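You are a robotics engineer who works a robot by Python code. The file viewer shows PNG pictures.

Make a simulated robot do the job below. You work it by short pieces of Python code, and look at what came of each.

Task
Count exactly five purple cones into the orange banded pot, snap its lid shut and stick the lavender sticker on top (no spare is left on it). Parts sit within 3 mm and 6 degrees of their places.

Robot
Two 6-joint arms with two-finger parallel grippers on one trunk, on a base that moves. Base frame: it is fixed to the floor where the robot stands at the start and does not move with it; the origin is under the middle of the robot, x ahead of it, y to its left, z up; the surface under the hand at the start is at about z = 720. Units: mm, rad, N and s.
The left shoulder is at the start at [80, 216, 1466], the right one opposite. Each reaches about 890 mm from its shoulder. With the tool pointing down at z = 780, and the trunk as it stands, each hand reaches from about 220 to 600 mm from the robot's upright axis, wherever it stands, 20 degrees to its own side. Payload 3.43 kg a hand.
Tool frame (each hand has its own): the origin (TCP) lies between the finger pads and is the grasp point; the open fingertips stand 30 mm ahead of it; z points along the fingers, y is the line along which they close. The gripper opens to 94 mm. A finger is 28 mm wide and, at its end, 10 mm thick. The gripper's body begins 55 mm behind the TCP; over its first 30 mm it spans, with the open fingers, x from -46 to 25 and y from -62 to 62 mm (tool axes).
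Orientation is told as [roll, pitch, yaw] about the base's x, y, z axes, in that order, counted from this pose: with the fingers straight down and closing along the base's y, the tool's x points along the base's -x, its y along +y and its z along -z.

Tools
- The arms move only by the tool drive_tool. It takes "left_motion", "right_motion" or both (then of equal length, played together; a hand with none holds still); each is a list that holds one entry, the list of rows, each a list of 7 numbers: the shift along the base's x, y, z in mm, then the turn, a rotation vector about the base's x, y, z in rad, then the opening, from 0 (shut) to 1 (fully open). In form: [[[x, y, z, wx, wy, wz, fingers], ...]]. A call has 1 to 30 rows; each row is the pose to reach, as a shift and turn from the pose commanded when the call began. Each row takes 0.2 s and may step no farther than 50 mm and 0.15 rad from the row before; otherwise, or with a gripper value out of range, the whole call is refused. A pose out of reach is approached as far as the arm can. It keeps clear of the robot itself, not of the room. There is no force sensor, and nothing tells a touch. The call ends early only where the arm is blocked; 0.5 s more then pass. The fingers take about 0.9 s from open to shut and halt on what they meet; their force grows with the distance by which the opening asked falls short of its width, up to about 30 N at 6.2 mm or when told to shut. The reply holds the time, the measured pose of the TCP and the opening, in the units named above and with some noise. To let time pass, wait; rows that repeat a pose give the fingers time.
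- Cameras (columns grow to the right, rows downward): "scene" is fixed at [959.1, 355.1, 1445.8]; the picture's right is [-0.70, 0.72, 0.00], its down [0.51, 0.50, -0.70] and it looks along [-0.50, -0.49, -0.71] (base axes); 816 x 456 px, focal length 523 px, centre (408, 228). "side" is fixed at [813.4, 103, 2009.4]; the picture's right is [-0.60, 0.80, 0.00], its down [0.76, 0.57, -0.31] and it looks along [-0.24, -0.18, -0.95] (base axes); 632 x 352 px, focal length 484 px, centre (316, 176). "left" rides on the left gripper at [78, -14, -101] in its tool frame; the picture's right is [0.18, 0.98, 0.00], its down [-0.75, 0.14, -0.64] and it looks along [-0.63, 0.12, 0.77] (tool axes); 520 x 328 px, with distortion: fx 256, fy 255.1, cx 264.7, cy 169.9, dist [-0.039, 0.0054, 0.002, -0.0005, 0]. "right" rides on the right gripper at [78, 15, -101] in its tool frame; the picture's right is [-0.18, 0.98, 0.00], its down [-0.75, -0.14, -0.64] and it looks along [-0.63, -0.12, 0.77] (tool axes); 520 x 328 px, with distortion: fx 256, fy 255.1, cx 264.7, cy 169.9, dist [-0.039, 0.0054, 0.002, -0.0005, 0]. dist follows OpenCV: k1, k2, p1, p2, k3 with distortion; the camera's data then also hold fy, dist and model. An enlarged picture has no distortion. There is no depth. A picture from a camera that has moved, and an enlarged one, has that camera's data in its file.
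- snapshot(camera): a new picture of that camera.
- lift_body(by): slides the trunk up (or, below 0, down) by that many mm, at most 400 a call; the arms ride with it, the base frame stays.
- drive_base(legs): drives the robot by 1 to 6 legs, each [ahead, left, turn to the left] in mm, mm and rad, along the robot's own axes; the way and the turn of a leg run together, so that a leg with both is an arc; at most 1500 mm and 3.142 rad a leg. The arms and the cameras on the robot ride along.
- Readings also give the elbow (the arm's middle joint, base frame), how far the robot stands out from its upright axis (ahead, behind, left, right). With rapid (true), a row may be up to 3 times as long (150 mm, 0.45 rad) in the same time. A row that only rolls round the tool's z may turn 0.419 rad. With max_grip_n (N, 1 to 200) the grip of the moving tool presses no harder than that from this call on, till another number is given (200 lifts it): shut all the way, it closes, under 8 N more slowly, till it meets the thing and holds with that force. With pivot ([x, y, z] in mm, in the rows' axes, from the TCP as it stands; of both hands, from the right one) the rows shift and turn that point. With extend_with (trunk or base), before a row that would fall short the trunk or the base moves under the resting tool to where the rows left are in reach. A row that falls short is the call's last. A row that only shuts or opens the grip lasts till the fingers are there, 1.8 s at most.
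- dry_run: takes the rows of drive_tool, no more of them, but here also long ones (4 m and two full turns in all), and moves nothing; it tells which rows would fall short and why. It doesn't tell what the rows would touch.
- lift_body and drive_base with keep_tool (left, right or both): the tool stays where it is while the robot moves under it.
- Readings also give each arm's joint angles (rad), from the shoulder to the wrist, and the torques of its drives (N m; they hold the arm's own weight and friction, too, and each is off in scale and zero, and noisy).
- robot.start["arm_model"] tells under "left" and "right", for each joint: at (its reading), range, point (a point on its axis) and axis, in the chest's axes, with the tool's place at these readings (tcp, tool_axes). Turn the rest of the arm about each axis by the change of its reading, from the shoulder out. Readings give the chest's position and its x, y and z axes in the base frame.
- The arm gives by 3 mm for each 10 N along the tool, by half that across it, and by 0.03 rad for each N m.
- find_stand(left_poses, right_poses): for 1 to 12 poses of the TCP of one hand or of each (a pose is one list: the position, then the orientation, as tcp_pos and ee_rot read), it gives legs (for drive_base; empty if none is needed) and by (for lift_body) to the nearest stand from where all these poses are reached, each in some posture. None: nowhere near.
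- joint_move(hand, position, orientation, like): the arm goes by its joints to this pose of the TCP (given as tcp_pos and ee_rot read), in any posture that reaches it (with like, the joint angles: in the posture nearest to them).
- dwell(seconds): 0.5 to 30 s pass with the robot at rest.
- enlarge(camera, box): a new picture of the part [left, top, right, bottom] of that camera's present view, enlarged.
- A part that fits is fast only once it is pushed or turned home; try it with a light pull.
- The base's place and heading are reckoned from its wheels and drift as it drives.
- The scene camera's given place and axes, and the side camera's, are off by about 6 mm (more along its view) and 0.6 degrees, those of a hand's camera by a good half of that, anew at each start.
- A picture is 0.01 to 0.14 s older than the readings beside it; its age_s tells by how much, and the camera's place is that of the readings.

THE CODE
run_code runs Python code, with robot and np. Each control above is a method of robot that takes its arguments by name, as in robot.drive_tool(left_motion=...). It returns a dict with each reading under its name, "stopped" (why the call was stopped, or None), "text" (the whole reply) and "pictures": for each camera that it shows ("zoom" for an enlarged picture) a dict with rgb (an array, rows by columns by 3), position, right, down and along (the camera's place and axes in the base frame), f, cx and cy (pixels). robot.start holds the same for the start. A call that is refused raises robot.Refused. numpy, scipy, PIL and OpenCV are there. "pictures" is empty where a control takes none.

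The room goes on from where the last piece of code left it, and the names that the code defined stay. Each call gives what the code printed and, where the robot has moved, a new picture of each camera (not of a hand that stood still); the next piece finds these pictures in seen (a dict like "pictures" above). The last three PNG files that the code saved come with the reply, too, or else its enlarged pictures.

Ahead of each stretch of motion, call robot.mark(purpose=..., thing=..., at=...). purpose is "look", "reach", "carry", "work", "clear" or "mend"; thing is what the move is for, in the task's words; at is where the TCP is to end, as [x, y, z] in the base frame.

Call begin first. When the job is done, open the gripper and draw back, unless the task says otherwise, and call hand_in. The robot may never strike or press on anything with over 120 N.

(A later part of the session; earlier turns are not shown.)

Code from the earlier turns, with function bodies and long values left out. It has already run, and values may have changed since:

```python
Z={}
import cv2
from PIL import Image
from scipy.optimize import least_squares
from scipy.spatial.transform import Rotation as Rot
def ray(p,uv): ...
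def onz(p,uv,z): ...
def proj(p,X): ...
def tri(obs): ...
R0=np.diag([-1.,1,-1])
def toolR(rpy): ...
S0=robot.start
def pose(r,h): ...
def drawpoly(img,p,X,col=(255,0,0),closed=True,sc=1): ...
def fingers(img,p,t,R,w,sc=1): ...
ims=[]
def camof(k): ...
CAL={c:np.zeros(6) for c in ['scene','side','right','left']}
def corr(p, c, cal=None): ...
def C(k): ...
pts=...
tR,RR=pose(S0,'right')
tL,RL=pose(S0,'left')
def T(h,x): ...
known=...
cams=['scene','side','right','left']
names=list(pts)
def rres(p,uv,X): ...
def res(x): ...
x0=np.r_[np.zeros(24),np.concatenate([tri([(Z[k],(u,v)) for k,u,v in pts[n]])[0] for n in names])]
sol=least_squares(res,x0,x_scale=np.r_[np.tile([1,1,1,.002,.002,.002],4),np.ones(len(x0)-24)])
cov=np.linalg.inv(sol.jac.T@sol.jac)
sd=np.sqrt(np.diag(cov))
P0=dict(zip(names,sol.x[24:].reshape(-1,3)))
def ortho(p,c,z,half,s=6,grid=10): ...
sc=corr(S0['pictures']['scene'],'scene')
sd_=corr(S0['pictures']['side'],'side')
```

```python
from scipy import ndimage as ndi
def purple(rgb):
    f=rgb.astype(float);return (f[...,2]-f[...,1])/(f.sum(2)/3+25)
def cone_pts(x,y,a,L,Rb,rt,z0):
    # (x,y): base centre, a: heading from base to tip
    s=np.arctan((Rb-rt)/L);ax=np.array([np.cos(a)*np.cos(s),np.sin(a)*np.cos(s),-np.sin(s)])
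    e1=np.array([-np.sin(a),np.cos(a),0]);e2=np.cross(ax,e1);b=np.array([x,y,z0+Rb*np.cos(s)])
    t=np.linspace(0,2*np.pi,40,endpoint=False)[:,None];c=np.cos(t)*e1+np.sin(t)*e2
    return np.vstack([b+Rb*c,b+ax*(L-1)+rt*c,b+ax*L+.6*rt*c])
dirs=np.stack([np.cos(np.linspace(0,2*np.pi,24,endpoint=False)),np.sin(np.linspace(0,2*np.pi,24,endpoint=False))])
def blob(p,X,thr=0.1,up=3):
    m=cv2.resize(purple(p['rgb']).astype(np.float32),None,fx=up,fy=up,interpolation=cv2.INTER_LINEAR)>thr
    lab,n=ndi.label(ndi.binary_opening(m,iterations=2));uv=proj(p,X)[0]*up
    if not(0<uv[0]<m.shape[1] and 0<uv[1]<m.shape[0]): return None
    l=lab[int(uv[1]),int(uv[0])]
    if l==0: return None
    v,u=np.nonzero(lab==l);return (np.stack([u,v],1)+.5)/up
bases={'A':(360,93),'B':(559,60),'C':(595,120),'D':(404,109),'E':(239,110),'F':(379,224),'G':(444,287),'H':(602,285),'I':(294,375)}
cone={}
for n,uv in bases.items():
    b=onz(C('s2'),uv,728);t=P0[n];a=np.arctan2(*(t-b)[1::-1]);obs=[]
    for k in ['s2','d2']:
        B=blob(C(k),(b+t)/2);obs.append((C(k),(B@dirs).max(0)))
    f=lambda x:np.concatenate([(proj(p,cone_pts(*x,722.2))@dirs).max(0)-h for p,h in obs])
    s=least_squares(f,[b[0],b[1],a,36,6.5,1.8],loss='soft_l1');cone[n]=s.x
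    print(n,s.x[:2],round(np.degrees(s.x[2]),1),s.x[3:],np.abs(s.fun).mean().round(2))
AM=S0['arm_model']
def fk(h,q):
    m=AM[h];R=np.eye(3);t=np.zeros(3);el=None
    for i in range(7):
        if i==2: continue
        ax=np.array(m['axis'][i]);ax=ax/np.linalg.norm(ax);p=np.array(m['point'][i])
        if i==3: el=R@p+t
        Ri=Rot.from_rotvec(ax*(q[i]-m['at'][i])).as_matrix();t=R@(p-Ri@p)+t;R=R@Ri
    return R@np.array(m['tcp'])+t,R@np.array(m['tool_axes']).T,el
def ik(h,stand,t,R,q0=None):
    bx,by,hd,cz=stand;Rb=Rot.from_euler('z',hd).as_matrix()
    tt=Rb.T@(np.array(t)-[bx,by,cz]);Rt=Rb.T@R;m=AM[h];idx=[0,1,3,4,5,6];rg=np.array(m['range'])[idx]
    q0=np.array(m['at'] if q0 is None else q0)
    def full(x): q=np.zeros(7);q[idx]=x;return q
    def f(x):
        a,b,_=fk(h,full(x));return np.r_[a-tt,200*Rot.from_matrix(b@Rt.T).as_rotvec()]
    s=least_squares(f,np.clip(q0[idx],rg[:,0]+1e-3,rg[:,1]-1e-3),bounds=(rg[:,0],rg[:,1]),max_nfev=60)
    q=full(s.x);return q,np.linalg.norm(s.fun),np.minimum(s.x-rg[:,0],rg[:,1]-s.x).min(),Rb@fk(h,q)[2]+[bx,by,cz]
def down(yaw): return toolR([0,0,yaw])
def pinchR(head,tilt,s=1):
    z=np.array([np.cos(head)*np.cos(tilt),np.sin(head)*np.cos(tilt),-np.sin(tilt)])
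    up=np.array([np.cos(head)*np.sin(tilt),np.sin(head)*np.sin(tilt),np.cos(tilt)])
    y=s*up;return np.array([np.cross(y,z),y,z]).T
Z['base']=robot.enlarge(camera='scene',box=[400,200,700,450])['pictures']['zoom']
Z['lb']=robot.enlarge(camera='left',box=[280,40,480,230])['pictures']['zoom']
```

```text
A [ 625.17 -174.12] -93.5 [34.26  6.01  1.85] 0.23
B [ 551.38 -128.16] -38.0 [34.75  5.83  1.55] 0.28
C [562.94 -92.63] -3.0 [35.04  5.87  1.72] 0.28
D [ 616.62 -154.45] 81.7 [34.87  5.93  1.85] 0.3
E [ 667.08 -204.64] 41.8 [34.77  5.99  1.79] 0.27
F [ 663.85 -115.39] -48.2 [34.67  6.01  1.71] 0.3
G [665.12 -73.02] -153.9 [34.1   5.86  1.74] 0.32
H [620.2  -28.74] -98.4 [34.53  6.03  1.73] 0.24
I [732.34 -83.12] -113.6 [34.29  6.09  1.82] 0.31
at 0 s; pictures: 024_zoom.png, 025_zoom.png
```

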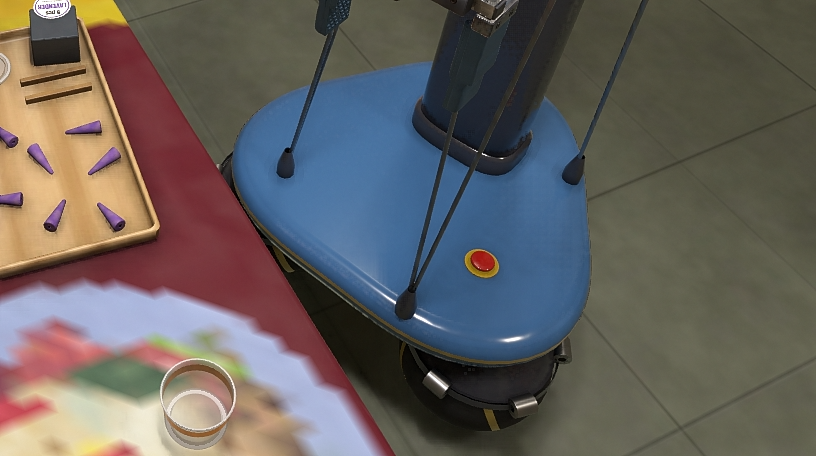

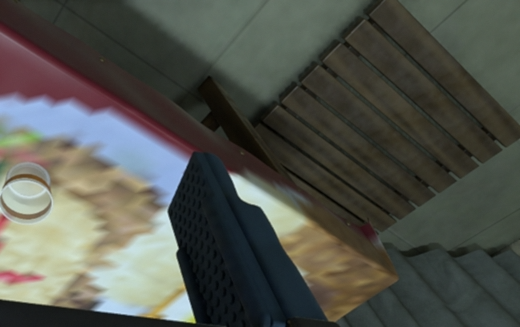

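```python
print('left leg foot',onz(C('lb'),(207,80),0))
print('front L wheel',[onz(C('base'),uv,80) for uv in [(402,360),(430,405),(500,425),(565,350)]])
print('front R wheel',[onz(C('base'),uv,100) for uv in [(222,165),(285,265)]])
print('deck',[onz(C('base'),uv,220) for uv in [(235,170),(300,270),(400,335),(500,365),(575,320)]])
d=np.radians
poses=[('right','lid',(582,-276,753),down(d(0))),('right','lidup',(600,-230,830),down(d(0))),('right','potlid',(700,140,785),down(d(30))),('right','potlidup',(700,140,815),down(d(30))),
('right','pinch',(469,-294,774),pinchR(d(52),d(18),1)),('right','prepinch',(445,-325,790),pinchR(d(52),d(18),1)),('right','place',(675,110,790),pinchR(d(52),d(25),1)),
('right','pinch-',(469,-294,774),pinchR(d(52),d(18),-1)),('right','place-',(675,110,790),pinchR(d(52),d(25),-1)),
('left','coneB',(563,-138,753),down(d(-38))),('left','coneC',(579,-93,753),down(d(0))),('left','coneCup',(579,-93,820),down(d(0))),('left','coneF',(675,-127,753),down(d(-48))),('left','pot',(700,140,770),down(0)),('left','potup',(700,140,830),down(0)),('left','wait',(650,260,860),down(0))]
for stand in [(0,0,0,1166),(80,40,0,1200),(100,60,0,1250),(100,100,0,1280),(100,100,0,1230),(120,140,0,1280),(80,60,d(15),1250)]:
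    print(stand)
    for h,n,t,R in poses:
        q,e,m,el=ik(h,stand,t,R);print('   ',h,n,round(e,1),round(m,2),q,el.round())
```

```text
left leg foot [779.31 585.14   0.  ]
Traceback (most recent call last):
  File "code11", line 3, in <module>
    print('front L wheel',[onz(C('base'),uv,80) for uv in [(402,360),(430,405),(500,425),(565,350)]])
                               ~^^^^^^^^
  File "code8", line 12, in C
    def C(k): return corr(Z[k],camof(k))
                               ~~~~~^^^
  File "code8", line 2, in camof
    def camof(k): return {'s':'scene','d':'side','r':'right','l':'left'}[k[0]]
                         ~~~~~~~~~~~~~~~~~~~~~~~~~~~~~~~~~~~~~~~~~~~~~~~^^^^^^
KeyError: 'b'
at 0 s; pictures: none, as the robot has not moved
```

```python
Z['sb']=Z['base']
print('front L wheel',[onz(C('sb'),uv,80) for uv in [(402,360),(430,405),(500,425),(565,350)]])
print('front R wheel',[onz(C('sb'),uv,100) for uv in [(222,165),(285,265)]])
print('deck',[onz(C('sb'),uv,220) for uv in [(235,170),(300,270),(400,335),(500,365),(575,320)]])
d=np.radians
poses=[('right','lid',(582,-276,753),down(d(0))),('right','lidup',(600,-230,830),down(d(0))),('right','potlid',(700,140,785),down(d(30))),('right','potlidup',(700,140,815),down(d(30))),
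('right','pinch',(469,-294,774),pinchR(d(52),d(18),1)),('right','prepinch',(445,-325,790),pinchR(d(52),d(18),1)),('right','place',(675,110,790),pinchR(d(52),d(25),1)),
('right','pinch-',(469,-294,774),pinchR(d(52),d(18),-1)),('right','place-',(675,110,790),pinchR(d(52),d(25),-1)),
('left','coneB',(563,-138,753),down(d(-38))),('left','coneC',(579,-93,753),down(d(0))),('left','coneCup',(579,-93,820),down(d(0))),('left','coneF',(675,-127,753),down(d(-48))),('left','pot',(700,140,770),down(0)),('left','potup',(700,140,830),down(0)),('left','wait',(650,260,860),down(0))]
for stand in [(80,40,0,1200),(100,100,0,1280),(100,100,0,1230),(80,160,0,1280),(60,100,d(15),1250)]:
    print(stand)
    for h,n,t,R in poses:
        q,e,m,el=ik(h,stand,t,R);print('   ',h,n,round(e,1),round(m,2),q,el.round())
```

```text
front L wheel [array([184.54, 118.31,  80.  ]), array([215.73, 188.52,  80.  ]), array([170.09, 277.82,  80.  ]), array([ -5.96, 288.  ,  80.  ])]
front R wheel [array([ 105.83, -321.84,  100.  ]), array([ 189.46, -109.7 ,  100.  ])]
deck [array([ 174.65, -240.12,  220.  ]), array([249.02, -47.52, 220.  ]), array([233.92, 118.46, 220.  ]), array([175.75, 241.68, 220.  ]), array([ 39.99, 282.06, 220.  ])]
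(80, 40, 0, 1200)
    right lid 0.0 0.01 [ 0.23  0.26  0.    1.74  0.   -2.   -0.23] [ 286. -206.  860.]
    right lidup 40.0 0.0 [ 0.12  0.28  0.    1.89  0.   -2.01 -0.12] [ 295. -192.  862.]
    right potlid 0.0 0.36 [-0.53  0.9   0.    0.75  0.   -1.65  0.  ] [ 424.  -21. 1003.]
    right potlidup 0.0 0.27 [-0.53  0.9   0.    0.84  0.   -1.74  0.  ] [ 424.  -21. 1003.]
    right pinch 0.0 0.11 [ 0.96 -0.07  0.    1.76  1.28 -1.89  0.02] [ 166. -185.  836.]
    right prepinch 0.3 0.0 [ 1.07 -0.03  0.    1.77  1.3  -2.01  0.04] [ 172. -198.  837.]
    right place 0.0 0.99 [-0.33  0.19  0.    1.57  0.72 -0.84  0.78] [ 260. -141.  852.]
    right pinch- 18.5 0.0 [ 0.95 -0.07  0.    1.8   1.27 -1.9  -3.  ] [ 167. -185.  836.]
    right place- 0.0 0.64 [-0.33  0.19  0.    1.57  0.72 -0.84 -2.36] [ 260. -141.  852.]
    left coneB 0.0 0.23 [-0.77  0.64  0.    1.14  0.   -1.77  0.11] [335.  85. 931.]
    left coneC 0.0 0.19 [-0.69  0.58  0.    1.24  0.   -1.82  0.69] [335. 110. 916.]
    left coneCup 0.0 0.01 [-0.69  0.62  0.    1.38  0.   -2.    0.69] [345. 102. 927.]
    left coneF 1.5 0.18 [-0.64  1.11  0.    0.22  0.   -1.32 -0.2 ] [ 433.   53. 1071.]
    left pot 0.0 0.16 [-0.21  0.61  0.    1.24  0.   -1.85  0.21] [391. 206. 924.]
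    left potup 0.0 0.0 [-0.21  0.65  0.    1.36  0.   -2.01  0.21] [403. 204. 934.]
    left wait 43.7 0.0 [ 0.01  0.44  0.    1.74  0.   -2.01 -0.01] [348. 257. 888.]
(100, 100, 0, 1280)
    right lid 0.0 0.25 [ 0.38  0.22  0.    1.54 -0.   -1.76 -0.38] [ 286. -158.  934.]
    right lidup 0.0 0.02 [ 0.27  0.26  0.    1.72  0.   -1.99 -0.27] [ 305. -150.  940.]
    right potlid 0.0 0.44 [-0.46  0.7   0.    0.87  0.   -1.57 -0.07] [ 415.    0. 1027.]
    right potlidup 0.0 0.34 [-0.46  0.69  0.    0.98  0.   -1.67 -0.07] [ 413.   -1. 1025.]
    right pinch 0.0 0.08 [ 1.1   0.08  0.    1.34  1.17 -1.93 -0.29] [ 209. -173.  922.]
    right prepinch 4.9 0.0 [ 1.19  0.11  0.    1.35  1.16 -2.01 -0.29] [ 208. -186.  924.]
    right place 0.0 1.12 [-0.2   0.1   0.    1.44  0.97 -0.79  0.43] [ 251. -101.  923.]
    right pinch- 68.7 0.0 [ 1.05  0.02  0.    1.57  1.15 -1.92 -3.  ] [ 201. -154.  919.]
    right place- 0.0 0.29 [-0.2   0.1   0.    1.44  0.97 -0.79 -2.71] [ 251. -101.  923.]
    left coneB 0.0 0.5 [-0.87  0.83  0.    0.53  0.   -1.36  0.21] [ 368.   93. 1062.]
    left coneC 0.0 0.53 [-0.8   0.69  0.    0.79  0.   -1.48  0.8 ] [ 360.  131. 1023.]
    left coneCup 0.0 0.29 [-0.8   0.66  0.    1.05  0.   -1.71  0.8 ] [ 356.  136. 1017.]
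    left coneF 40.7 0.18 [-0.73  1.    0.    0.22  0.   -1.09 -0.11] [ 422.   99. 1115.]
    left pot 0.0 0.39 [-0.33  0.58  0.    1.03  0.   -1.62  0.33] [398. 242. 998.]
    left potup 0.0 0.21 [-0.33  0.59  0.    1.21  0.   -1.8   0.33] [399. 242. 999.]
    left wait 3.7 0.0 [-0.12  0.38  0.    1.64  0.   -2.01  0.12] [348. 296. 958.]
(100, 100, 0, 1230)
    right lid 0.0 0.1 [ 0.38  0.24  0.    1.67  0.   -1.91 -0.38] [ 293. -161.  887.]
    right lidup 25.1 0.0 [ 0.27  0.26  0.    1.85  0.   -2.01 -0.27] [ 304. -149.  889.]
    right potlid 0.0 0.27 [-0.46  0.69  0.    1.04  0.   -1.73 -0.07] [413.  -1. 975.]
    right potlidup 0.0 0.19 [-0.46  0.7   0.    1.11  0.   -1.82 -0.07] [416.   0. 978.]
    right pinch 0.0 0.02 [ 1.1   0.05  0.    1.54  1.23 -1.99 -0.13] [ 205. -164.  870.]
    right prepinch 18.0 0.0 [ 1.18  0.06  0.    1.56  1.24 -2.01 -0.12] [ 202. -170.  871.]
    right place 0.0 0.96 [-0.2   0.09  0.    1.61  0.86 -0.89  0.6 ] [ 248. -101.  873.]
    right pinch- 43.3 0.0 [ 1.07  0.03  0.    1.66  1.23 -1.99 -3.  ] [ 202. -157.  869.]
    right place- 0.0 0.46 [-0.2   0.09  0.    1.61  0.86 -0.89 -2.54] [ 248. -101.  873.]
    left coneB 0.0 0.43 [-0.87  0.76  0.    0.82  0.   -1.58  0.21] [358. 105. 993.]
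    left coneC 0.0 0.35 [-0.8   0.66  0.    1.    0.   -1.66  0.8 ] [356. 136. 967.]
    left coneCup 0.0 0.15 [-0.8   0.68  0.    1.18  0.   -1.86  0.8 ] [359. 132. 971.]
    left coneF 24.8 0.18 [-0.73  1.07  0.    0.22  0.   -1.2  -0.11] [ 430.   92. 1089.]
    left pot 0.0 0.24 [-0.33  0.58  0.    1.19  0.   -1.77  0.33] [398. 242. 948.]
    left potup 0.0 0.07 [-0.33  0.62  0.    1.32  0.   -1.94  0.33] [407. 239. 956.]
    left wait 32.3 0.0 [-0.12  0.38  0.    1.75  0.   -2.01  0.12] [347. 296. 907.]
(80, 160, 0, 1280)
    right lid 0.0 0.3 [ 0.48  0.34  0.    1.36 -0.   -1.71 -0.48] [ 299. -128.  951.]
    right lidup 0.0 0.07 [ 0.38  0.37  0.    1.57  0.   -1.94 -0.38] [ 312. -116.  955.]
    right potlid 0.0 0.42 [-0.35  0.68  0.    0.91  0.   -1.59 -0.18] [ 401.   32. 1022.]
    right potlidup 0.0 0.32 [-0.35  0.67  0.    1.01  0.   -1.69 -0.18] [ 399.   31. 1020.]
    right pinch 0.0 0.08 [ 1.12  0.27  0.    1.08  1.14 -1.92 -0.37] [ 217. -175.  941.]
    right prepinch 0.0 0.0 [ 1.2   0.32  0.    1.07  1.12 -2.   -0.37] [ 214. -194.  948.]
    right place 0.0 1.09 [-0.05  0.14  0.    1.4   1.04 -0.92  0.31] [245. -51. 926.]
    right pinch- 76.8 0.0 [ 1.09  0.16  0.    1.42  1.14 -1.91 -3.  ] [ 204. -139.  928.]
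    right place- 0.0 0.17 [-0.05  0.14  0.    1.4   1.04 -0.92 -2.83] [245. -51. 926.]
    left coneB 33.1 0.18 [-0.91  1.    0.    0.22  0.   -1.11  0.24] [ 360.  121. 1114.]
    left coneC 16.8 0.18 [-0.84  0.99  0.    0.22  0.   -1.15  0.84] [ 375.  135. 1112.]
    left coneCup 0.0 0.43 [-0.84  0.97  0.    0.47  0.   -1.43  0.84] [ 373.  138. 1105.]
    left coneF 79.2 0.18 [-0.77  1.01  0.    0.22  0.   -0.99 -0.06] [ 394.  147. 1120.]
    left pot 0.0 0.54 [-0.41  0.76  0.    0.71  0.   -1.47  0.41] [ 414.  265. 1044.]
    left potup 0.0 0.32 [-0.41  0.73  0.    0.95  0.   -1.69  0.41] [ 407.  268. 1035.]
    left wait 0.0 0.03 [-0.23  0.47  0.    1.5   0.   -1.98  0.23] [352. 330. 974.]
(60, 100, np.float64(0.2617993877991494), 1250)
    right lid 0.0 0.15 [ 0.71  0.23  0.    1.63 -0.   -1.85 -0.45] [ 298. -139.  905.]
    right lidup 14.7 0.0 [ 0.6   0.25  0.    1.82 -0.   -2.01 -0.34] [ 311. -129.  908.]
    right potlid 0.0 0.27 [-0.16  0.61  0.    1.13  0.   -1.74 -0.1 ] [409.   9. 973.]
    right potlidup 0.0 0.18 [-0.16  0.61  0.    1.21  0.   -1.83 -0.1 ] [411.  10. 976.]
    right pinch 2.9 0.0 [ 1.42  0.11  0.    1.4   1.19 -2.01 -0.23] [ 223. -157.  894.]
    right prepinch 23.9 0.0 [ 1.5   0.12  0.    1.42  1.19 -2.01 -0.22] [ 219. -164.  895.]
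    right place 0.0 0.96 [ 0.12  0.04  0.    1.6   0.93 -0.91  0.49] [244. -80. 890.]
    right pinch- 59.3 0.0 [ 1.39  0.07  0.    1.58  1.2  -2.01 -3.  ] [ 219. -143.  891.]
    right place- 0.0 0.35 [ 0.12  0.04  0.    1.6   0.93 -0.91 -2.65] [244. -80. 890.]
    left coneB 35.4 0.18 [-1.03  1.04  0.    0.22  0.   -1.14  0.11] [ 319.   98. 1100.]
    left coneC 22.9 0.18 [-0.96  1.04  0.    0.22  0.   -1.18  0.7 ] [ 334.  115. 1098.]
    left coneCup 4.6 0.18 [-0.96  1.14  0.    0.22  0.   -1.34  0.7 ] [ 344.  106. 1131.]
    left coneF 89.9 0.18 [-0.92  1.06  0.    0.22  0.   -1.   -0.18] [ 346.  125. 1105.]
    left pot 14.0 0.18 [-0.56  1.06  0.    0.22  0.   -1.23  0.3 ] [ 401.  231. 1106.]
    left potup 0.0 0.34 [-0.56  1.07  0.    0.37  0.   -1.45  0.3 ] [ 403.  231. 1110.]
    left wait 0.0 0.1 [-0.38  0.7   0.    1.21  0.   -1.9   0.12] [340. 298. 996.]
at 0 s; pictures: none, as the robot has not moved
```

```python
stk=P0['stk']
def pinchT(head,tilt,back=34): 
    R=pinchR(head,tilt);return stk+np.array([np.cos(head),np.sin(head),0])*20-R[:,2]*(20+back),R
def gp(n,off=15.5):
    x,y,a=cone[n][:3];return np.array([x+off*np.cos(a),y+off*np.sin(a),753.])
poses=[('right','lid',(582,-276,753),down(0)),('right','lidup',(590,-250,795),down(0)),('right','potlid',(700,140,778),down(d(30))),('right','potlidup',(700,140,815),down(d(30))),
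('right','pinch',*pinchT(d(45),d(20),38)),('right','prepinch',*pinchT(d(45),d(20),70))]+[('left',n,gp(n),down(0)) for n in 'HCGBD']+[('left','Cup',gp('C')+[0,0,50],down(0)),('left','potup',(700,140,815),down(0))]
for stand in [(100,20,0,1250),(100,35,0,1250),(110,35,0,1260),(110,50,d(-5),1260),(115,65,d(-8),1260),(100,35,0,1235)]:
    out=[]
    for h,n,t,R in poses:
        q,e,m,el=ik(h,stand,t,R);out.append('%s e%.0f el%.2f w%.2f'%(n,e,q[3],q[5]))
    print(np.round(stand,2),' | '.join(out))
print(robot.find_stand(left_poses=[[*gp(n),0,0,0] for n in 'HD']+[[700,140,815,0,0,0]],right_poses=[[582,-276,753,0,0,0],[700,140,780,0,0,.5]]))
```

```text
[ 100   20    0 1250] lid e0 el1.71 w-1.87 | lidup e0 el1.79 w-2.00 | potlid e0 el0.55 w-1.46 | potlidup e0 el0.74 w-1.61 | pinch e0 el1.79 w-1.77 | prepinch e0 el1.81 w-1.88 | H e0 el1.24 w-1.72 | C e0 el1.26 w-1.73 | G e0 el0.96 w-1.61 | B e0 el1.16 w-1.69 | D e0 el0.88 w-1.57 | Cup e0 el1.39 w-1.88 | potup e0 el1.35 w-1.89
[ 100   35    0 1250] lid e0 el1.70 w-1.87 | lidup e0 el1.78 w-1.99 | potlid e0 el0.67 w-1.51 | potlidup e0 el0.82 w-1.65 | pinch e0 el1.76 w-1.80 | prepinch e0 el1.77 w-1.90 | H e0 el1.20 w-1.71 | C e0 el1.21 w-1.71 | G e0 el0.89 w-1.58 | B e0 el1.10 w-1.67 | D e0 el0.79 w-1.53 | Cup e0 el1.34 w-1.86 | potup e0 el1.34 w-1.88
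[ 110   35    0 1260] lid e0 el1.71 w-1.85 | lidup e0 el1.80 w-1.97 | potlid e0 el0.71 w-1.52 | potlidup e0 el0.86 w-1.65 | pinch e0 el1.74 w-1.82 | prepinch e0 el1.75 w-1.92 | H e0 el1.21 w-1.69 | C e0 el1.22 w-1.70 | G e0 el0.91 w-1.57 | B e0 el1.11 w-1.65 | D e0 el0.82 w-1.53 | Cup e0 el1.35 w-1.84 | potup e0 el1.37 w-1.87
[ 110.     50.     -0.09 1260.  ] lid e0 el1.63 w-1.83 | lidup e0 el1.73 w-1.95 | potlid e0 el0.56 w-1.45 | potlidup e0 el0.75 w-1.60 | pinch e0 el1.69 w-1.78 | prepinch e0 el1.71 w-1.88 | H e0 el1.27 w-1.71 | C e0 el1.26 w-1.71 | G e0 el0.99 w-1.60 | B e0 el1.15 w-1.67 | D e0 el0.89 w-1.56 | Cup e0 el1.40 w-1.86 | potup e0 el1.44 w-1.90
[ 115.     65.     -0.14 1260.  ] lid e0 el1.60 w-1.82 | lidup e0 el1.69 w-1.94 | potlid e0 el0.56 w-1.45 | potlidup e0 el0.76 w-1.60 | pinch e0 el1.65 w-1.78 | prepinch e0 el1.67 w-1.88 | H e0 el1.30 w-1.73 | C e0 el1.29 w-1.72 | G e0 el1.03 w-1.62 | B e0 el1.17 w-1.67 | D e0 el0.92 w-1.57 | Cup e0 el1.42 w-1.87 | potup e0 el1.50 w-1.92
[ 100   35    0 1235] lid e0 el1.73 w-1.92 | lidup e6 el1.82 w-2.01 | potlid e0 el0.74 w-1.57 | potlidup e0 el0.87 w-1.70 | pinch e0 el1.81 w-1.82 | prepinch e0 el1.82 w-1.92 | H e0 el1.24 w-1.75 | C e0 el1.25 w-1.76 | G e0 el0.95 w-1.63 | B e0 el1.14 w-1.71 | D e0 el0.86 w-1.59 | Cup e0 el1.37 w-1.90 | potup e0 el1.37 w-1.92
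{'stopped': None, 'text': 'legs: [[150.0, -75.0, 0.0], [0.0, 0.0, 0.262]]\nby: -200.0', 'legs': [[150.0, -75.0, 0.0], [0.0, 0.0, 0.262]], 'by': -200.0, 'pictures': {}}
at 0 s; pictures: scene, side
```

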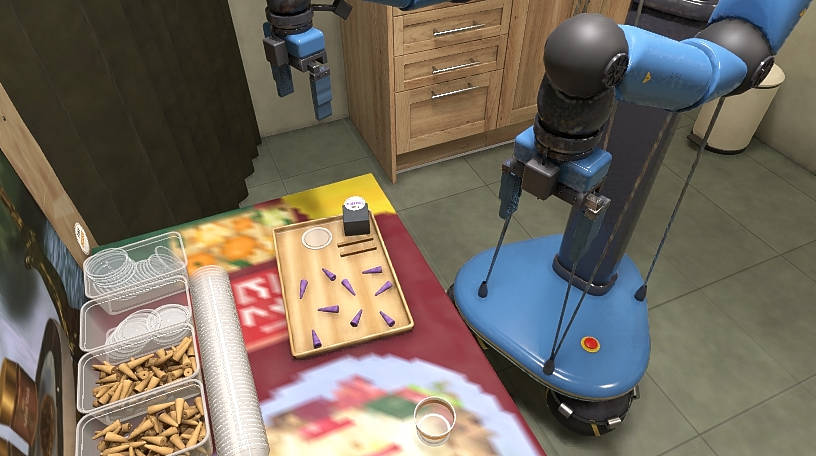

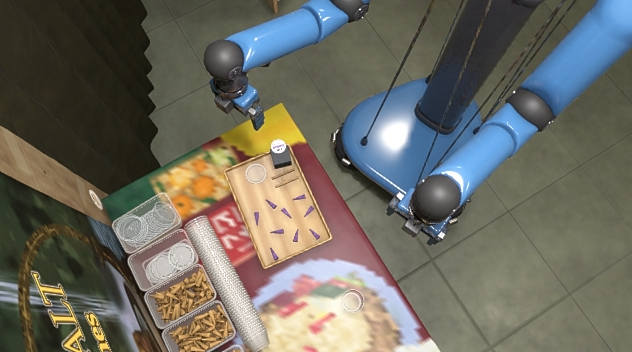

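```python
def show(r):
    for k in ['stopped','time_s','left_tcp_pos','left_ee_rot','left_gripper_width','right_tcp_pos','right_ee_rot','right_gripper_width','robot x, y, heading','chest position']:
        print(k,r.get(k),end='; ')
    print()
robot.mark(purpose='reach',thing='purple cones',at=[625,174,813])
r=robot.drive_base(legs=[[111,34,0]]);show(r)
r1=r
r=robot.lift_body(by=-200);show(r);print(r['text'])
```

```text
stopped None; time_s 1.5; left_tcp_pos [628.1, 174.2, 1010.7]; left_ee_rot [-0.002, 0.006, -0.001]; left_gripper_width 94.0; right_tcp_pos [648.4, -288.3, 1006.4]; right_ee_rot [-0.002, 0.003, -0.001]; right_gripper_width 94.2; robot x, y, heading [109.4, 31.9, -0.005]; chest position [117.9, 35.8, 1465.1]; 
stopped None; time_s 4.6; left_tcp_pos [624.7, 174.1, 813.0]; left_ee_rot [0.0, -0.001, -0.002]; left_gripper_width 94.0; right_tcp_pos [644.5, -290.7, 808.8]; right_ee_rot [0.0, 0.001, -0.002]; right_gripper_width 94.2; robot x, y, heading [108.9, 31.7, -0.005]; chest position [111.7, 34.8, 1265.3]; 
time_s: 4.6
left_tcp_pos: [624.7, 174.1, 813.0]
left_ee_rot: [0.0, -0.001, -0.002]
left_gripper_width: 94.0
left_joint angles: [-0.171, 0.272, 0.0, 1.707, 0.0, -1.977, 0.171]
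left_joint torques: [-1.84, 12.95, -1.33, 6.41, 0.29, -0.14, 0.17]
left_elbow: [325.1, 226.5, 930.2]
right_tcp_pos: [644.5, -290.7, 808.8]
right_ee_rot: [0.0, 0.001, -0.002]
right_gripper_width: 94.2
right_joint angles: [0.23, 0.339, 0.0, 1.593, 0.0, -1.932, -0.23]
right_joint torques: [-0.83, 13.46, -0.48, 4.78, 0.14, 0.09, 0.28]
right_elbow: [343.5, -218.2, 936.2]
trunk travel left (down, up): [-597.0, 243.0]
robot x, y, heading: [108.9, 31.7, -0.005]
stands out: [579.0, 388.0, 340.0, 384.0]
chest position: [111.7, 34.8, 1265.3]
chest axes: [[1.0, -0.0025, 0.0001], [0.0025, 1.0, 0.0], [-0.0001, 0.0, 1.0]]
at 5 s; pictures: scene, right, left, side
```

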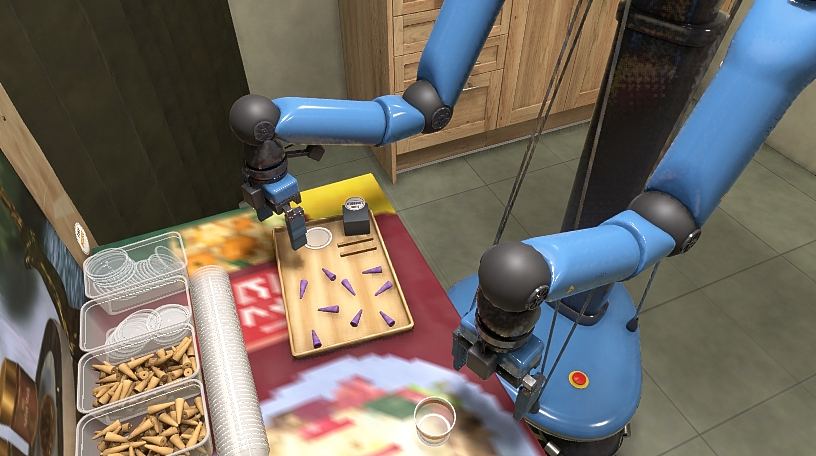

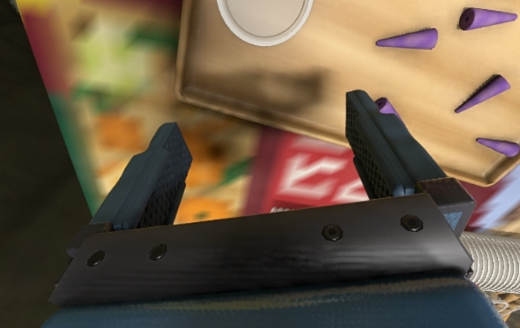

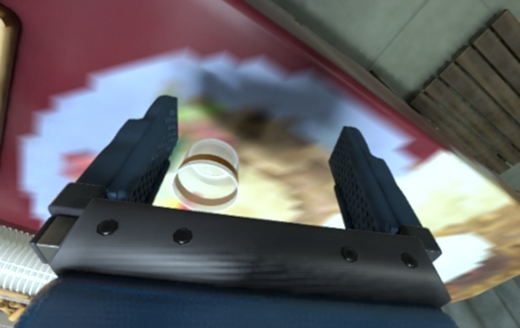

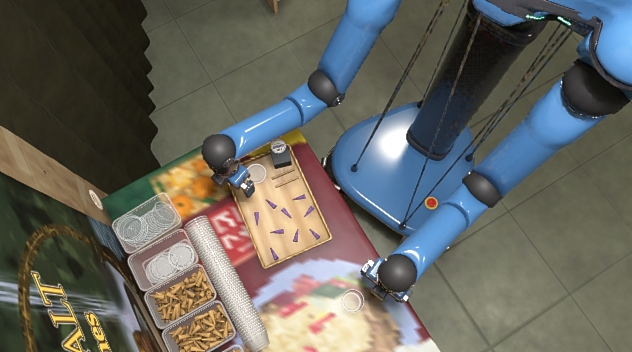

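```python
S1=r
def zoom(k,box):
    Z[k]=robot.enlarge(camera=camof(k),box=[int(b) for b in box])['pictures']['zoom'];return Z[k]
def circ(c,rad,n=90):
    t=np.linspace(0,2*np.pi,n,endpoint=False);return np.array(c)+rad*np.stack([np.cos(t),np.sin(t),0*t],1)
zoom('l3',[150,125,270,220]);zoom('r4',[200,0,330,70]);zoom('r5',[360,0,520,170]);zoom('sg2',[225,150,335,260]);zoom('sg3',[440,310,570,430])
def big(p,sc=2,g=1): 
    im=cv2.resize(p['rgb'],None,fx=sc,fy=sc,interpolation=cv2.INTER_CUBIC)
    return (255*(im/255.)**g).astype(np.uint8)
im=big(Z['l3']);drawpoly(im,C('l3'),circ(P0['rim'],28.8),sc=2);drawpoly(im,C('l3'),circ(P0['bot'],25.4),sc=2);Image.fromarray(im).save('a.png')
im=big(Z['r4']);drawpoly(im,C('r4'),circ(P0['lid'],29.4),sc=2)
im2=big(Z['r5'])
def drawcone(im,p,x,sc=1,z0=722.2):
    uv=proj(p,cone_pts(*x,z0))*sc-.5;h=cv2.convexHull(np.round(uv*16).astype(np.int32));cv2.polylines(im,[h],True,(255,0,0),1,cv2.LINE_AA,4)
for n in 'ADFI': drawcone(im2,C('r5'),cone[n],2)
Image.fromarray(np.vstack([im,im2])).save('b.png')
ims=[]
for k,h in [('sg2','right'),('sg3','left')]:
    im=Z[k]['rgb'].copy();fingers(im,C(k),*pose(S1,h),94);ims.append(im)
Image.fromarray(np.vstack(ims)).save('c.png')
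```

```text
at 5 s; pictures: a.png, b.png, c.png
```

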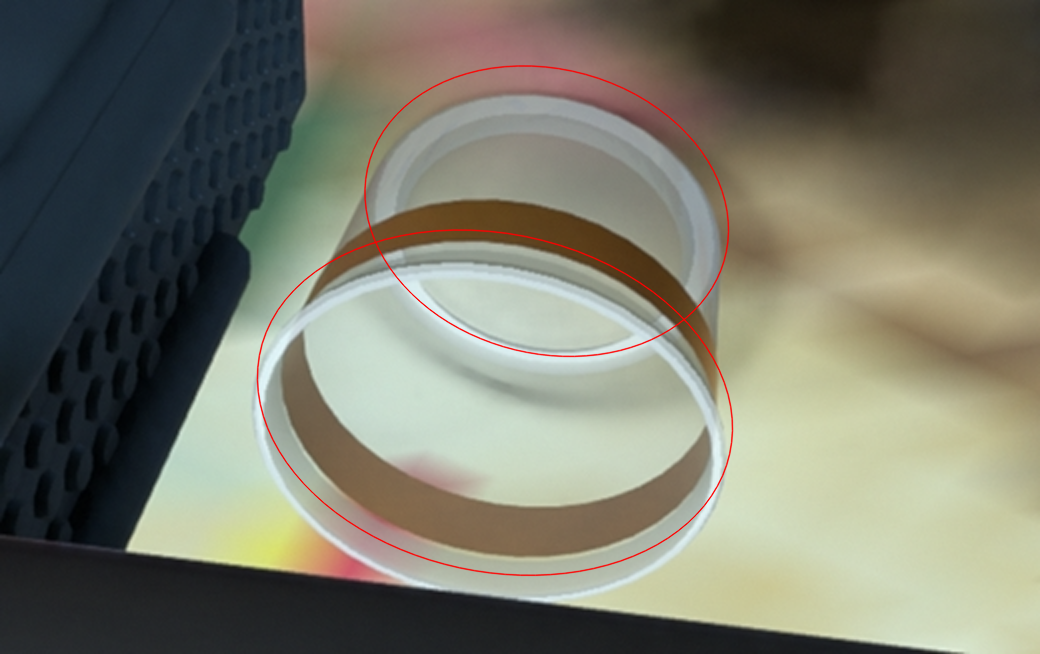

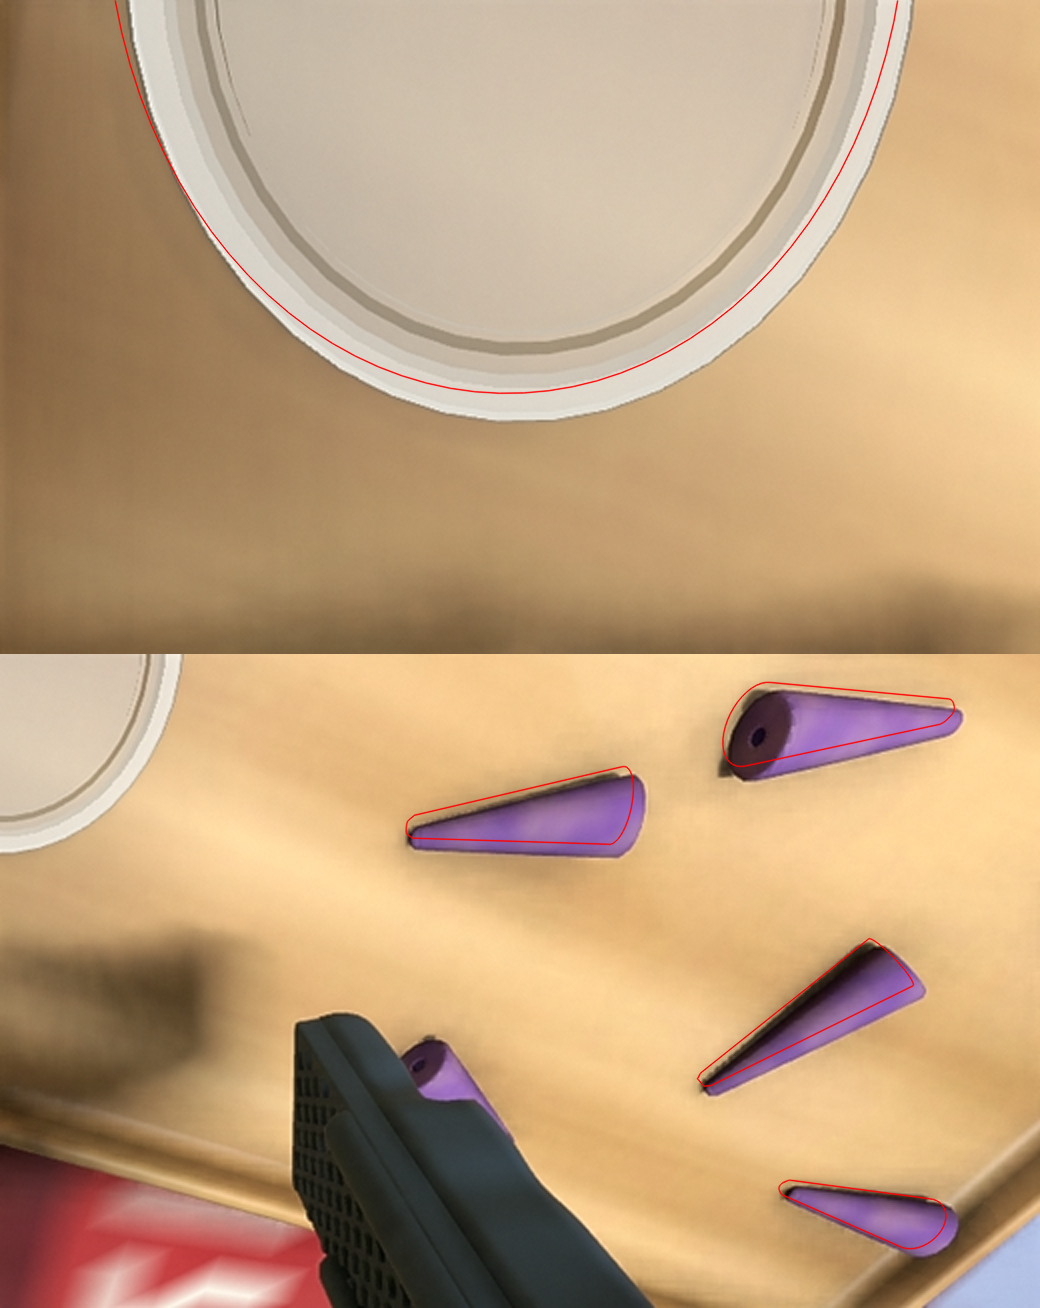

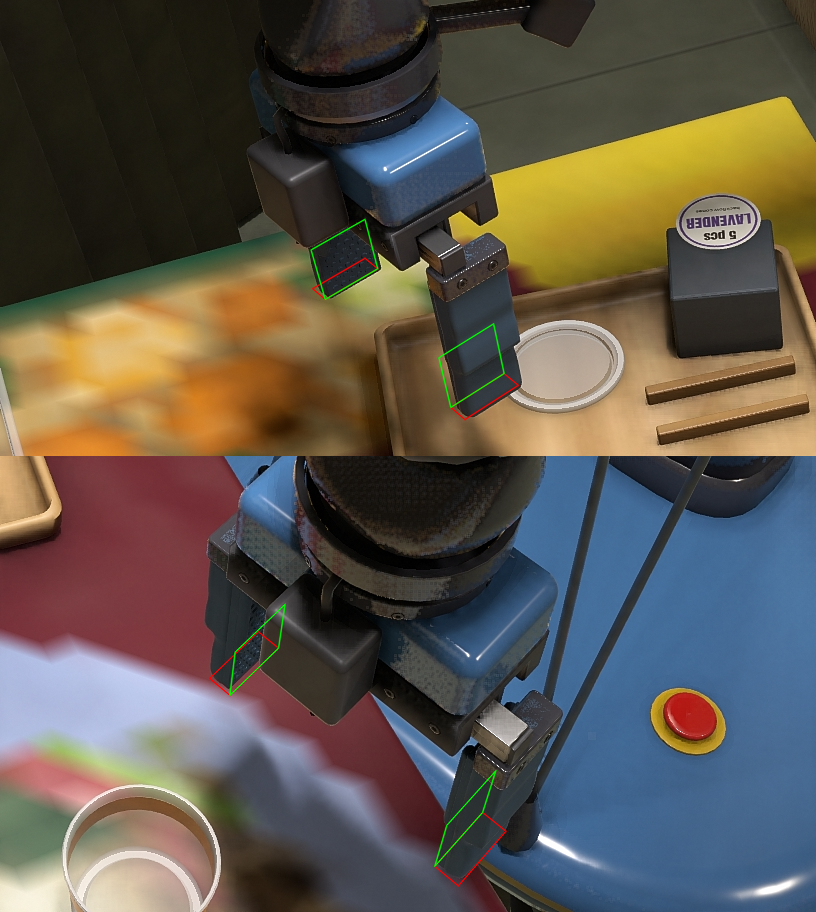

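```python
def camintool(p,t,R):
    A=np.array([p['right'],p['down'],p['along']]).T
    return R.T@(p['position']-t),R.T@A
for nm,S,ks in [('start',S0,['r1','l1']),('now',S1,['r4','r5','l3'])]:
    for k in ks:
        h=camof(k);c,A=camintool(Z[k],*pose(S,h));print(nm,k,Z[k]['position'],Z[k]['along']*100,c,A[:,2]*100,A[:,0]*100)
for h in ['left','right']:
    p=seen[h];c,A=camintool(p,*pose(S1,h));print('seen',h,p['position'],c,A[:,2]*100)
for i in range(4):
    q=robot.snapshot(camera='left');p=q['pictures']['left'];print(p['position'],p['along']*100,p['right']*100,[k for k in q])
print(q['text'])
```

```text
start r1 [ 454.4 -308.4 1107.9] [ 63.01 -11.8  -76.75] [  78.39   14.38 -100.  ] [-63.   -11.86  76.75] [-18.63  98.25  -0.09]
start l1 [ 435.6  125.8 1112.4] [ 63.02  11.95 -76.72] [ 77.67 -14.66 -99.46] [-62.92  12.15  76.77] [18.71 98.23 -0.21]
now r4 [ 565.9 -274.4  909.8] [ 63.06 -11.88 -76.69] [  78.73   16.14 -100.92] [-63.16 -11.75  76.63] [-18.44  98.29  -0.13]
now r5 [ 565.9 -274.4  909.8] [ 63.06 -11.88 -76.69] [  78.73   16.14 -100.92] [-63.16 -11.75  76.63] [-18.44  98.29  -0.13]
now l3 [547.6 159.2 914.9] [ 62.94  11.57 -76.84] [  76.97  -15.05 -101.98] [-62.84  11.7   76.9 ] [18.39 98.29  0.07]
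seen left [547.6 159.2 914.9] [  76.97  -15.05 -101.98] [-62.84  11.7   76.9 ]
seen right [ 565.9 -274.4  909.8] [  78.73   16.14 -100.92] [-63.16 -11.75  76.63]
[547.6 159.2 914.9] [ 62.94  11.57 -76.84] [-18.19  98.33  -0.09] ['stopped', 'text', 'taken', 'pictures']
[547.6 159.2 914.9] [ 62.94  11.57 -76.84] [-18.19  98.33  -0.09] ['stopped', 'text', 'taken', 'pictures']
[547.6 159.2 914.9] [ 62.94  11.57 -76.84] [-18.19  98.33  -0.09] ['stopped', 'text', 'taken', 'pictures']
[547.6 159.2 914.9] [ 62.94  11.57 -76.84] [-18.19  98.33  -0.09] ['stopped', 'text', 'taken', 'pictures']
taken
at 5 s; pictures: none, as the robot has not moved
```

```python
from scipy.interpolate import PchipInterpolator
from scipy.spatial.transform import Slerp
MOUNT={}
for h,k in [('left','l1'),('right','r1')]: MOUNT[h]=camintool(C(k),*pose(S0,h));print(h,MOUNT[h][0])
LAST=S1
CMD={'left':[np.array([624.7,174.3,813.]),down(-0.002),94.],'right':[np.array([644.5,-290.3,808.6]),down(-0.002),94.]}
def HC(p,h,tR=None):
    t,R=pose(LAST,h) if tR is None else tR;c,A=MOUNT[h];q=dict(p);q['position']=t+R@c;q['right'],q['down'],q['along']=(R@A).T;return q
def plan(h,wps,vmax=42,wmax=.13,acc=14,nmin=2):
    """wps: list of (pos,R or None,opening mm or None); corners are rounded, speed eases in and out"""
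    t0,Rc,g0=CMD[h];P=np.array([t0]+[np.array(w[0],float) for w in wps])
    s=np.r_[0,np.cumsum(np.maximum(np.linalg.norm(np.diff(P,axis=0),axis=1),1e-3))]
    ri=[0]+[i+1 for i,w in enumerate(wps) if w[1] is not None];Rs=[Rc]+[w[1] for w in wps if w[1] is not None];sr=list(s[ri])
    if ri[-1]!=len(s)-1: sr.append(s[-1]);Rs.append(Rs[-1])
    gi=[0]+[i+1 for i,w in enumerate(wps) if w[2] is not None];gs=[g0]+[w[2] for w in wps if w[2] is not None]
    u=np.linspace(0,s[-1],801);X=PchipInterpolator(s,P)(u) if len(s)>2 else P[0]+np.outer(u/s[-1],P[1]-P[0])
    sl=Slerp(sr,Rot.from_matrix(Rs));RR=sl(np.clip(u,sr[0],sr[-1]));G=np.interp(u,s[gi],gs)
    dx=np.linalg.norm(np.diff(X,axis=0),axis=1);da=(RR[1:]*RR[:-1].inv()).magnitude()
    m=np.maximum(np.maximum(dx,da*vmax/wmax),1e-9);M=np.r_[0,np.cumsum(m)];Mm=(M[1:]+M[:-1])/2
    v=np.minimum(vmax,np.minimum(np.sqrt(2*acc*Mm),np.sqrt(2*acc*.7*(M[-1]-Mm))))
    tt=np.r_[0,np.cumsum(m/v)];n=max(nmin,int(np.ceil(tt[-1])))
    uu=np.interp(np.arange(1,n+1)/n*tt[-1],tt,u)
    return [(np.array([np.interp(a,u,X[:,j]) for j in range(3)]),sl(np.clip(a,sr[0],sr[-1])).as_matrix(),float(np.interp(a,u,G))) for a in uu]
def rows(h,path):
    t0,Rc,_=CMD[h];return [[[*map(float,t-t0),*map(float,Rot.from_matrix(R@Rc.T).as_rotvec()),float(np.clip(g/94,0,1))] for t,R,g in path]]
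def brief(r,hs):
    for h in hs:
        t,R=pose(r,h);print(h,t,'rot',np.degrees(r[h+'_ee_rot']).round(1),'w',r[h+'_gripper_width'],'| vs cmd',t-CMD[h][0],np.degrees(Rot.from_matrix(R@CMD[h][1].T).as_rotvec()),'tq',r[h+'_joint torques'])
    print('t',r['time_s'],'stopped',r['stopped'],'chest z',r['chest position'][2])
def run(left=None,right=None,dry=False,**kw):
    global LAST
    pa={h:list(p) for h,p in [('left',left),('right',right)] if p is not None};n=max(len(p) for p in pa.values())
    for p in pa.values(): p+=[p[-1]]*(n-len(p))
    a={h+'_motion':rows(h,p) for h,p in pa.items()}
    if dry: print(n,'rows;',robot.dry_run(**a)['text']);return
    r=robot.drive_tool(**a,**kw);LAST=r
    for h,p in pa.items(): CMD[h]=[p[-1][0].copy(),p[-1][1].copy(),p[-1][2]]
    brief(r,pa)
    if r['stopped']: print(r['text']);raise RuntimeError('stopped')
    return r
def grip(h,g): return [(CMD[h][0],CMD[h][1],g)]
g=gp('G');yaw=cone['G'][2]+np.pi;print(g,np.degrees(yaw))
pa=plan('left',[([g[0],g[1]+25,795],down(yaw),32),([g[0],g[1],778],None,None)])
for t,R,w in pa: print(t,round(w))
run(left=pa,dry=True)
for n in 'DF':
    g=gp(n);print(n,robot.dry_run(left_motion=[[[*(g-CMD['left'][0]),0,0,-1.,.3]]])['text'])
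```

```text
left [  78.56  -12.13 -100.84]
right [ 75.23  14.91 -98.37]
[651.19 -79.83 753.  ] 26.06113507643554
[626.12 166.79 812.99] 92
[629.88 146.23 812.82] 87
[635.63 112.53 812.07] 79
[641.67  72.09 810.24] 68
[646.5   31.56 807.14] 57
[649.76  -8.5  802.56] 46
[651.07 -41.41 797.46] 36
[651.19 -64.2  790.71] 32
[651.19 -75.61 781.43] 32
[651.19 -79.83 778.  ] 32
10 rows; every row is in reach
D every row is in reach
F every row is in reach
at 5 s; pictures: scene, side
```

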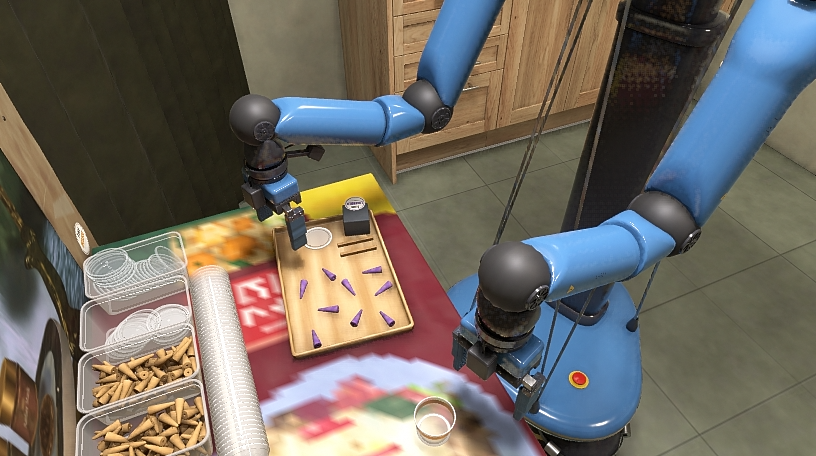

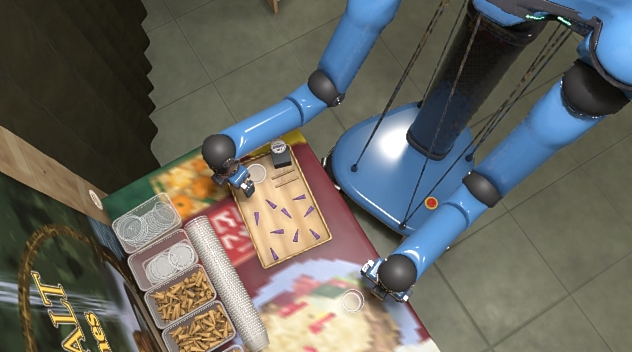

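```python
g=gp('G');yaw=cone['G'][2]+np.pi
robot.mark(purpose='reach',thing='first purple cone',at=[g[0],g[1],754.5])
run(left=plan('left',[([g[0],g[1]+25,795],down(yaw),27),([g[0],g[1],775],None,None)]))
def handview(h,box,key=None):
    p=robot.enlarge(camera=h,box=[int(b) for b in box])['pictures']['zoom']
    if key: Z[key]=p;VIEW[key]=(h,pose(LAST,h),LAST[h+'_gripper_width'])
    return HC(p,h)
VIEW={}
p=handview('left',[170,40,380,190],'lG')
im=big(p,2,.7);fingers(im,p,*pose(LAST,'left'),LAST['left_gripper_width'],2)
for n in cone: drawcone(im,p,cone[n],2)
Image.fromarray(im).save('a.png')
```

```text
left [651.5 -80.7 775.9] rot [ 0.2  0.1 25.8] w 27.3 | vs cmd [ 0.31 -0.87  0.9 ] [ 0.1   0.18 -0.28] tq [-1.66, 19.04, -1.26, 6.87, 0.33, -0.2, 0.13]
t 6.9 stopped None chest z 1265.2
at 7 s; pictures: scene, left, side, a.png
```

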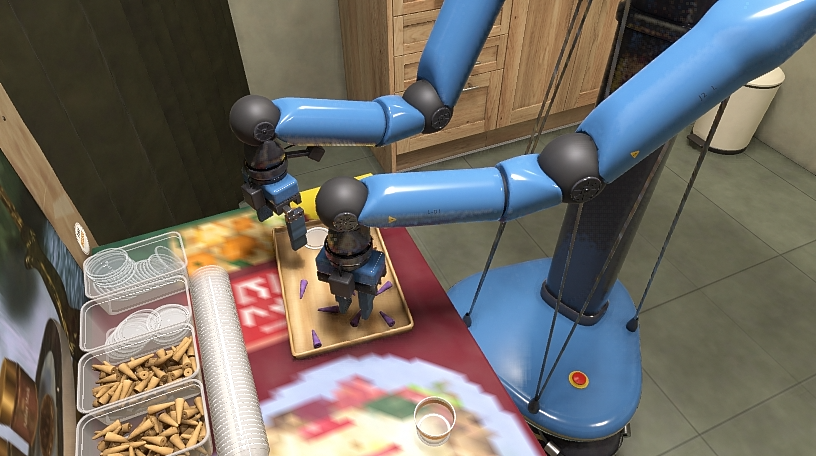

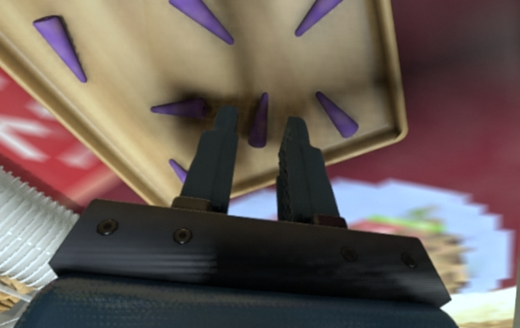

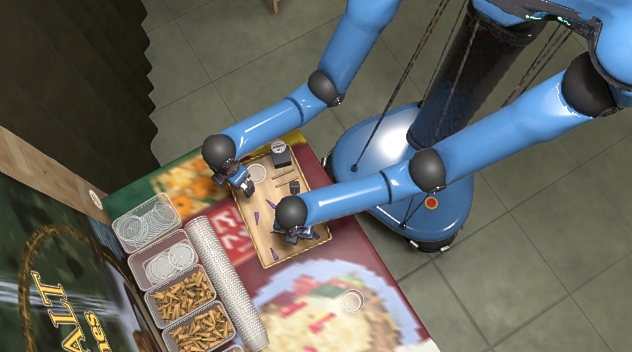

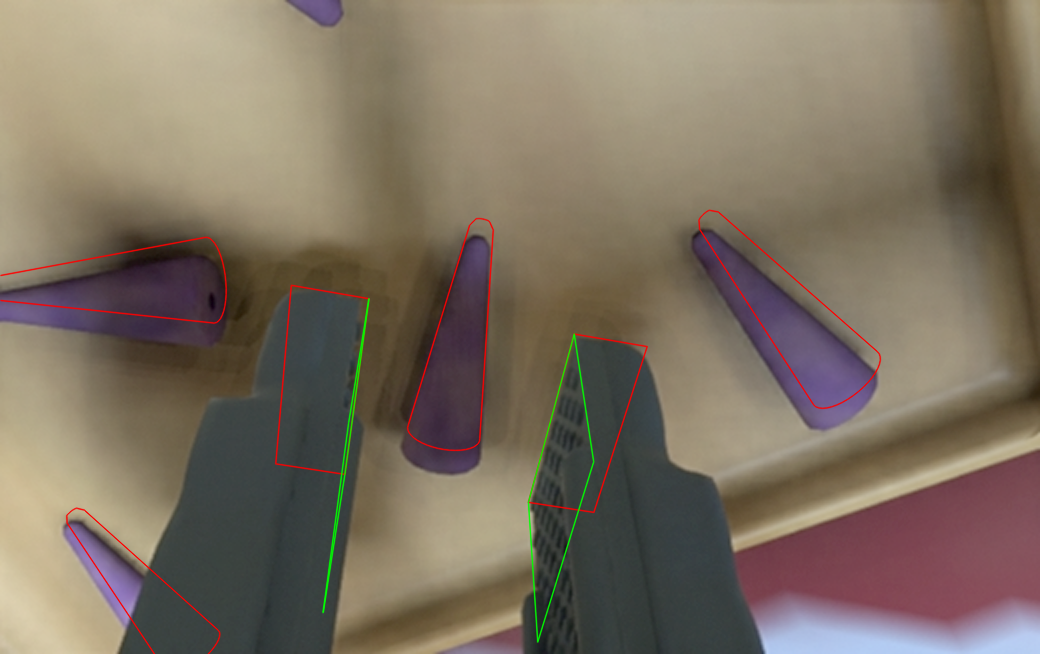

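```python
for k,h,S in [('r1','right',S0),('r2','right',S0),('r3','right',S0),('rf1','right',S0),('rf2','right',S0),('l1','left',S0),('l2','left',S0),('lf1','left',S0),('lf2','left',S0),('l3','left',S1),('r4','right',S1),('r5','right',S1)]:
    VIEW[k]=(h,pose(S,h),94.)
handview('left',[20,0,200,120],'lG2');handview('left',[160,0,360,125],'lG3')
zoom('sG',[310,255,410,330])
def cam0(k): return HC(Z[k],VIEW[k][0],VIEW[k][1]) if k in VIEW else C(k)
# cone silhouettes
CO=[]
for k,ns in [('s2','ABCDEFGHI'),('d2','ABCDEFGHI'),('r2','ABCDFGH'),('l2','ABCDEFGH'),('r5','ADF'),('lG','GH'),('lG2','E')]:
    for n in ns:
        x=cone[n];B=blob(cam0(k),[x[0]+12*np.cos(x[2]),x[1]+12*np.sin(x[2]),727],thr=0.08)
        if B is None: print('miss',k,n);continue
        CO.append((k,n,(B@dirs).max(0),B))
ims=[]
for k in ['r2','l2','r5','lG','lG2']:
    im=Z[k]['rgb'].copy()
    for kk,n,hh,B in CO:
        if kk==k: cv2.polylines(im,[cv2.convexHull(np.round((B-.5)*16).astype(np.int32))],True,(255,0,0),1,cv2.LINE_AA,4)
    ims.append(im)
ims.append(Z['lG3']['rgb'])
Image.fromarray(np.vstack([np.hstack(ims[0:2]),np.hstack(ims[2:4]),np.hstack(ims[4:6])])).save('a.png')
im=Z['sG']['rgb'].copy();fingers(im,C('sG'),*pose(LAST,'left'),27.3);Image.fromarray(im).save('b.png')
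```

```text
at 7 s; pictures: a.png, b.png
```

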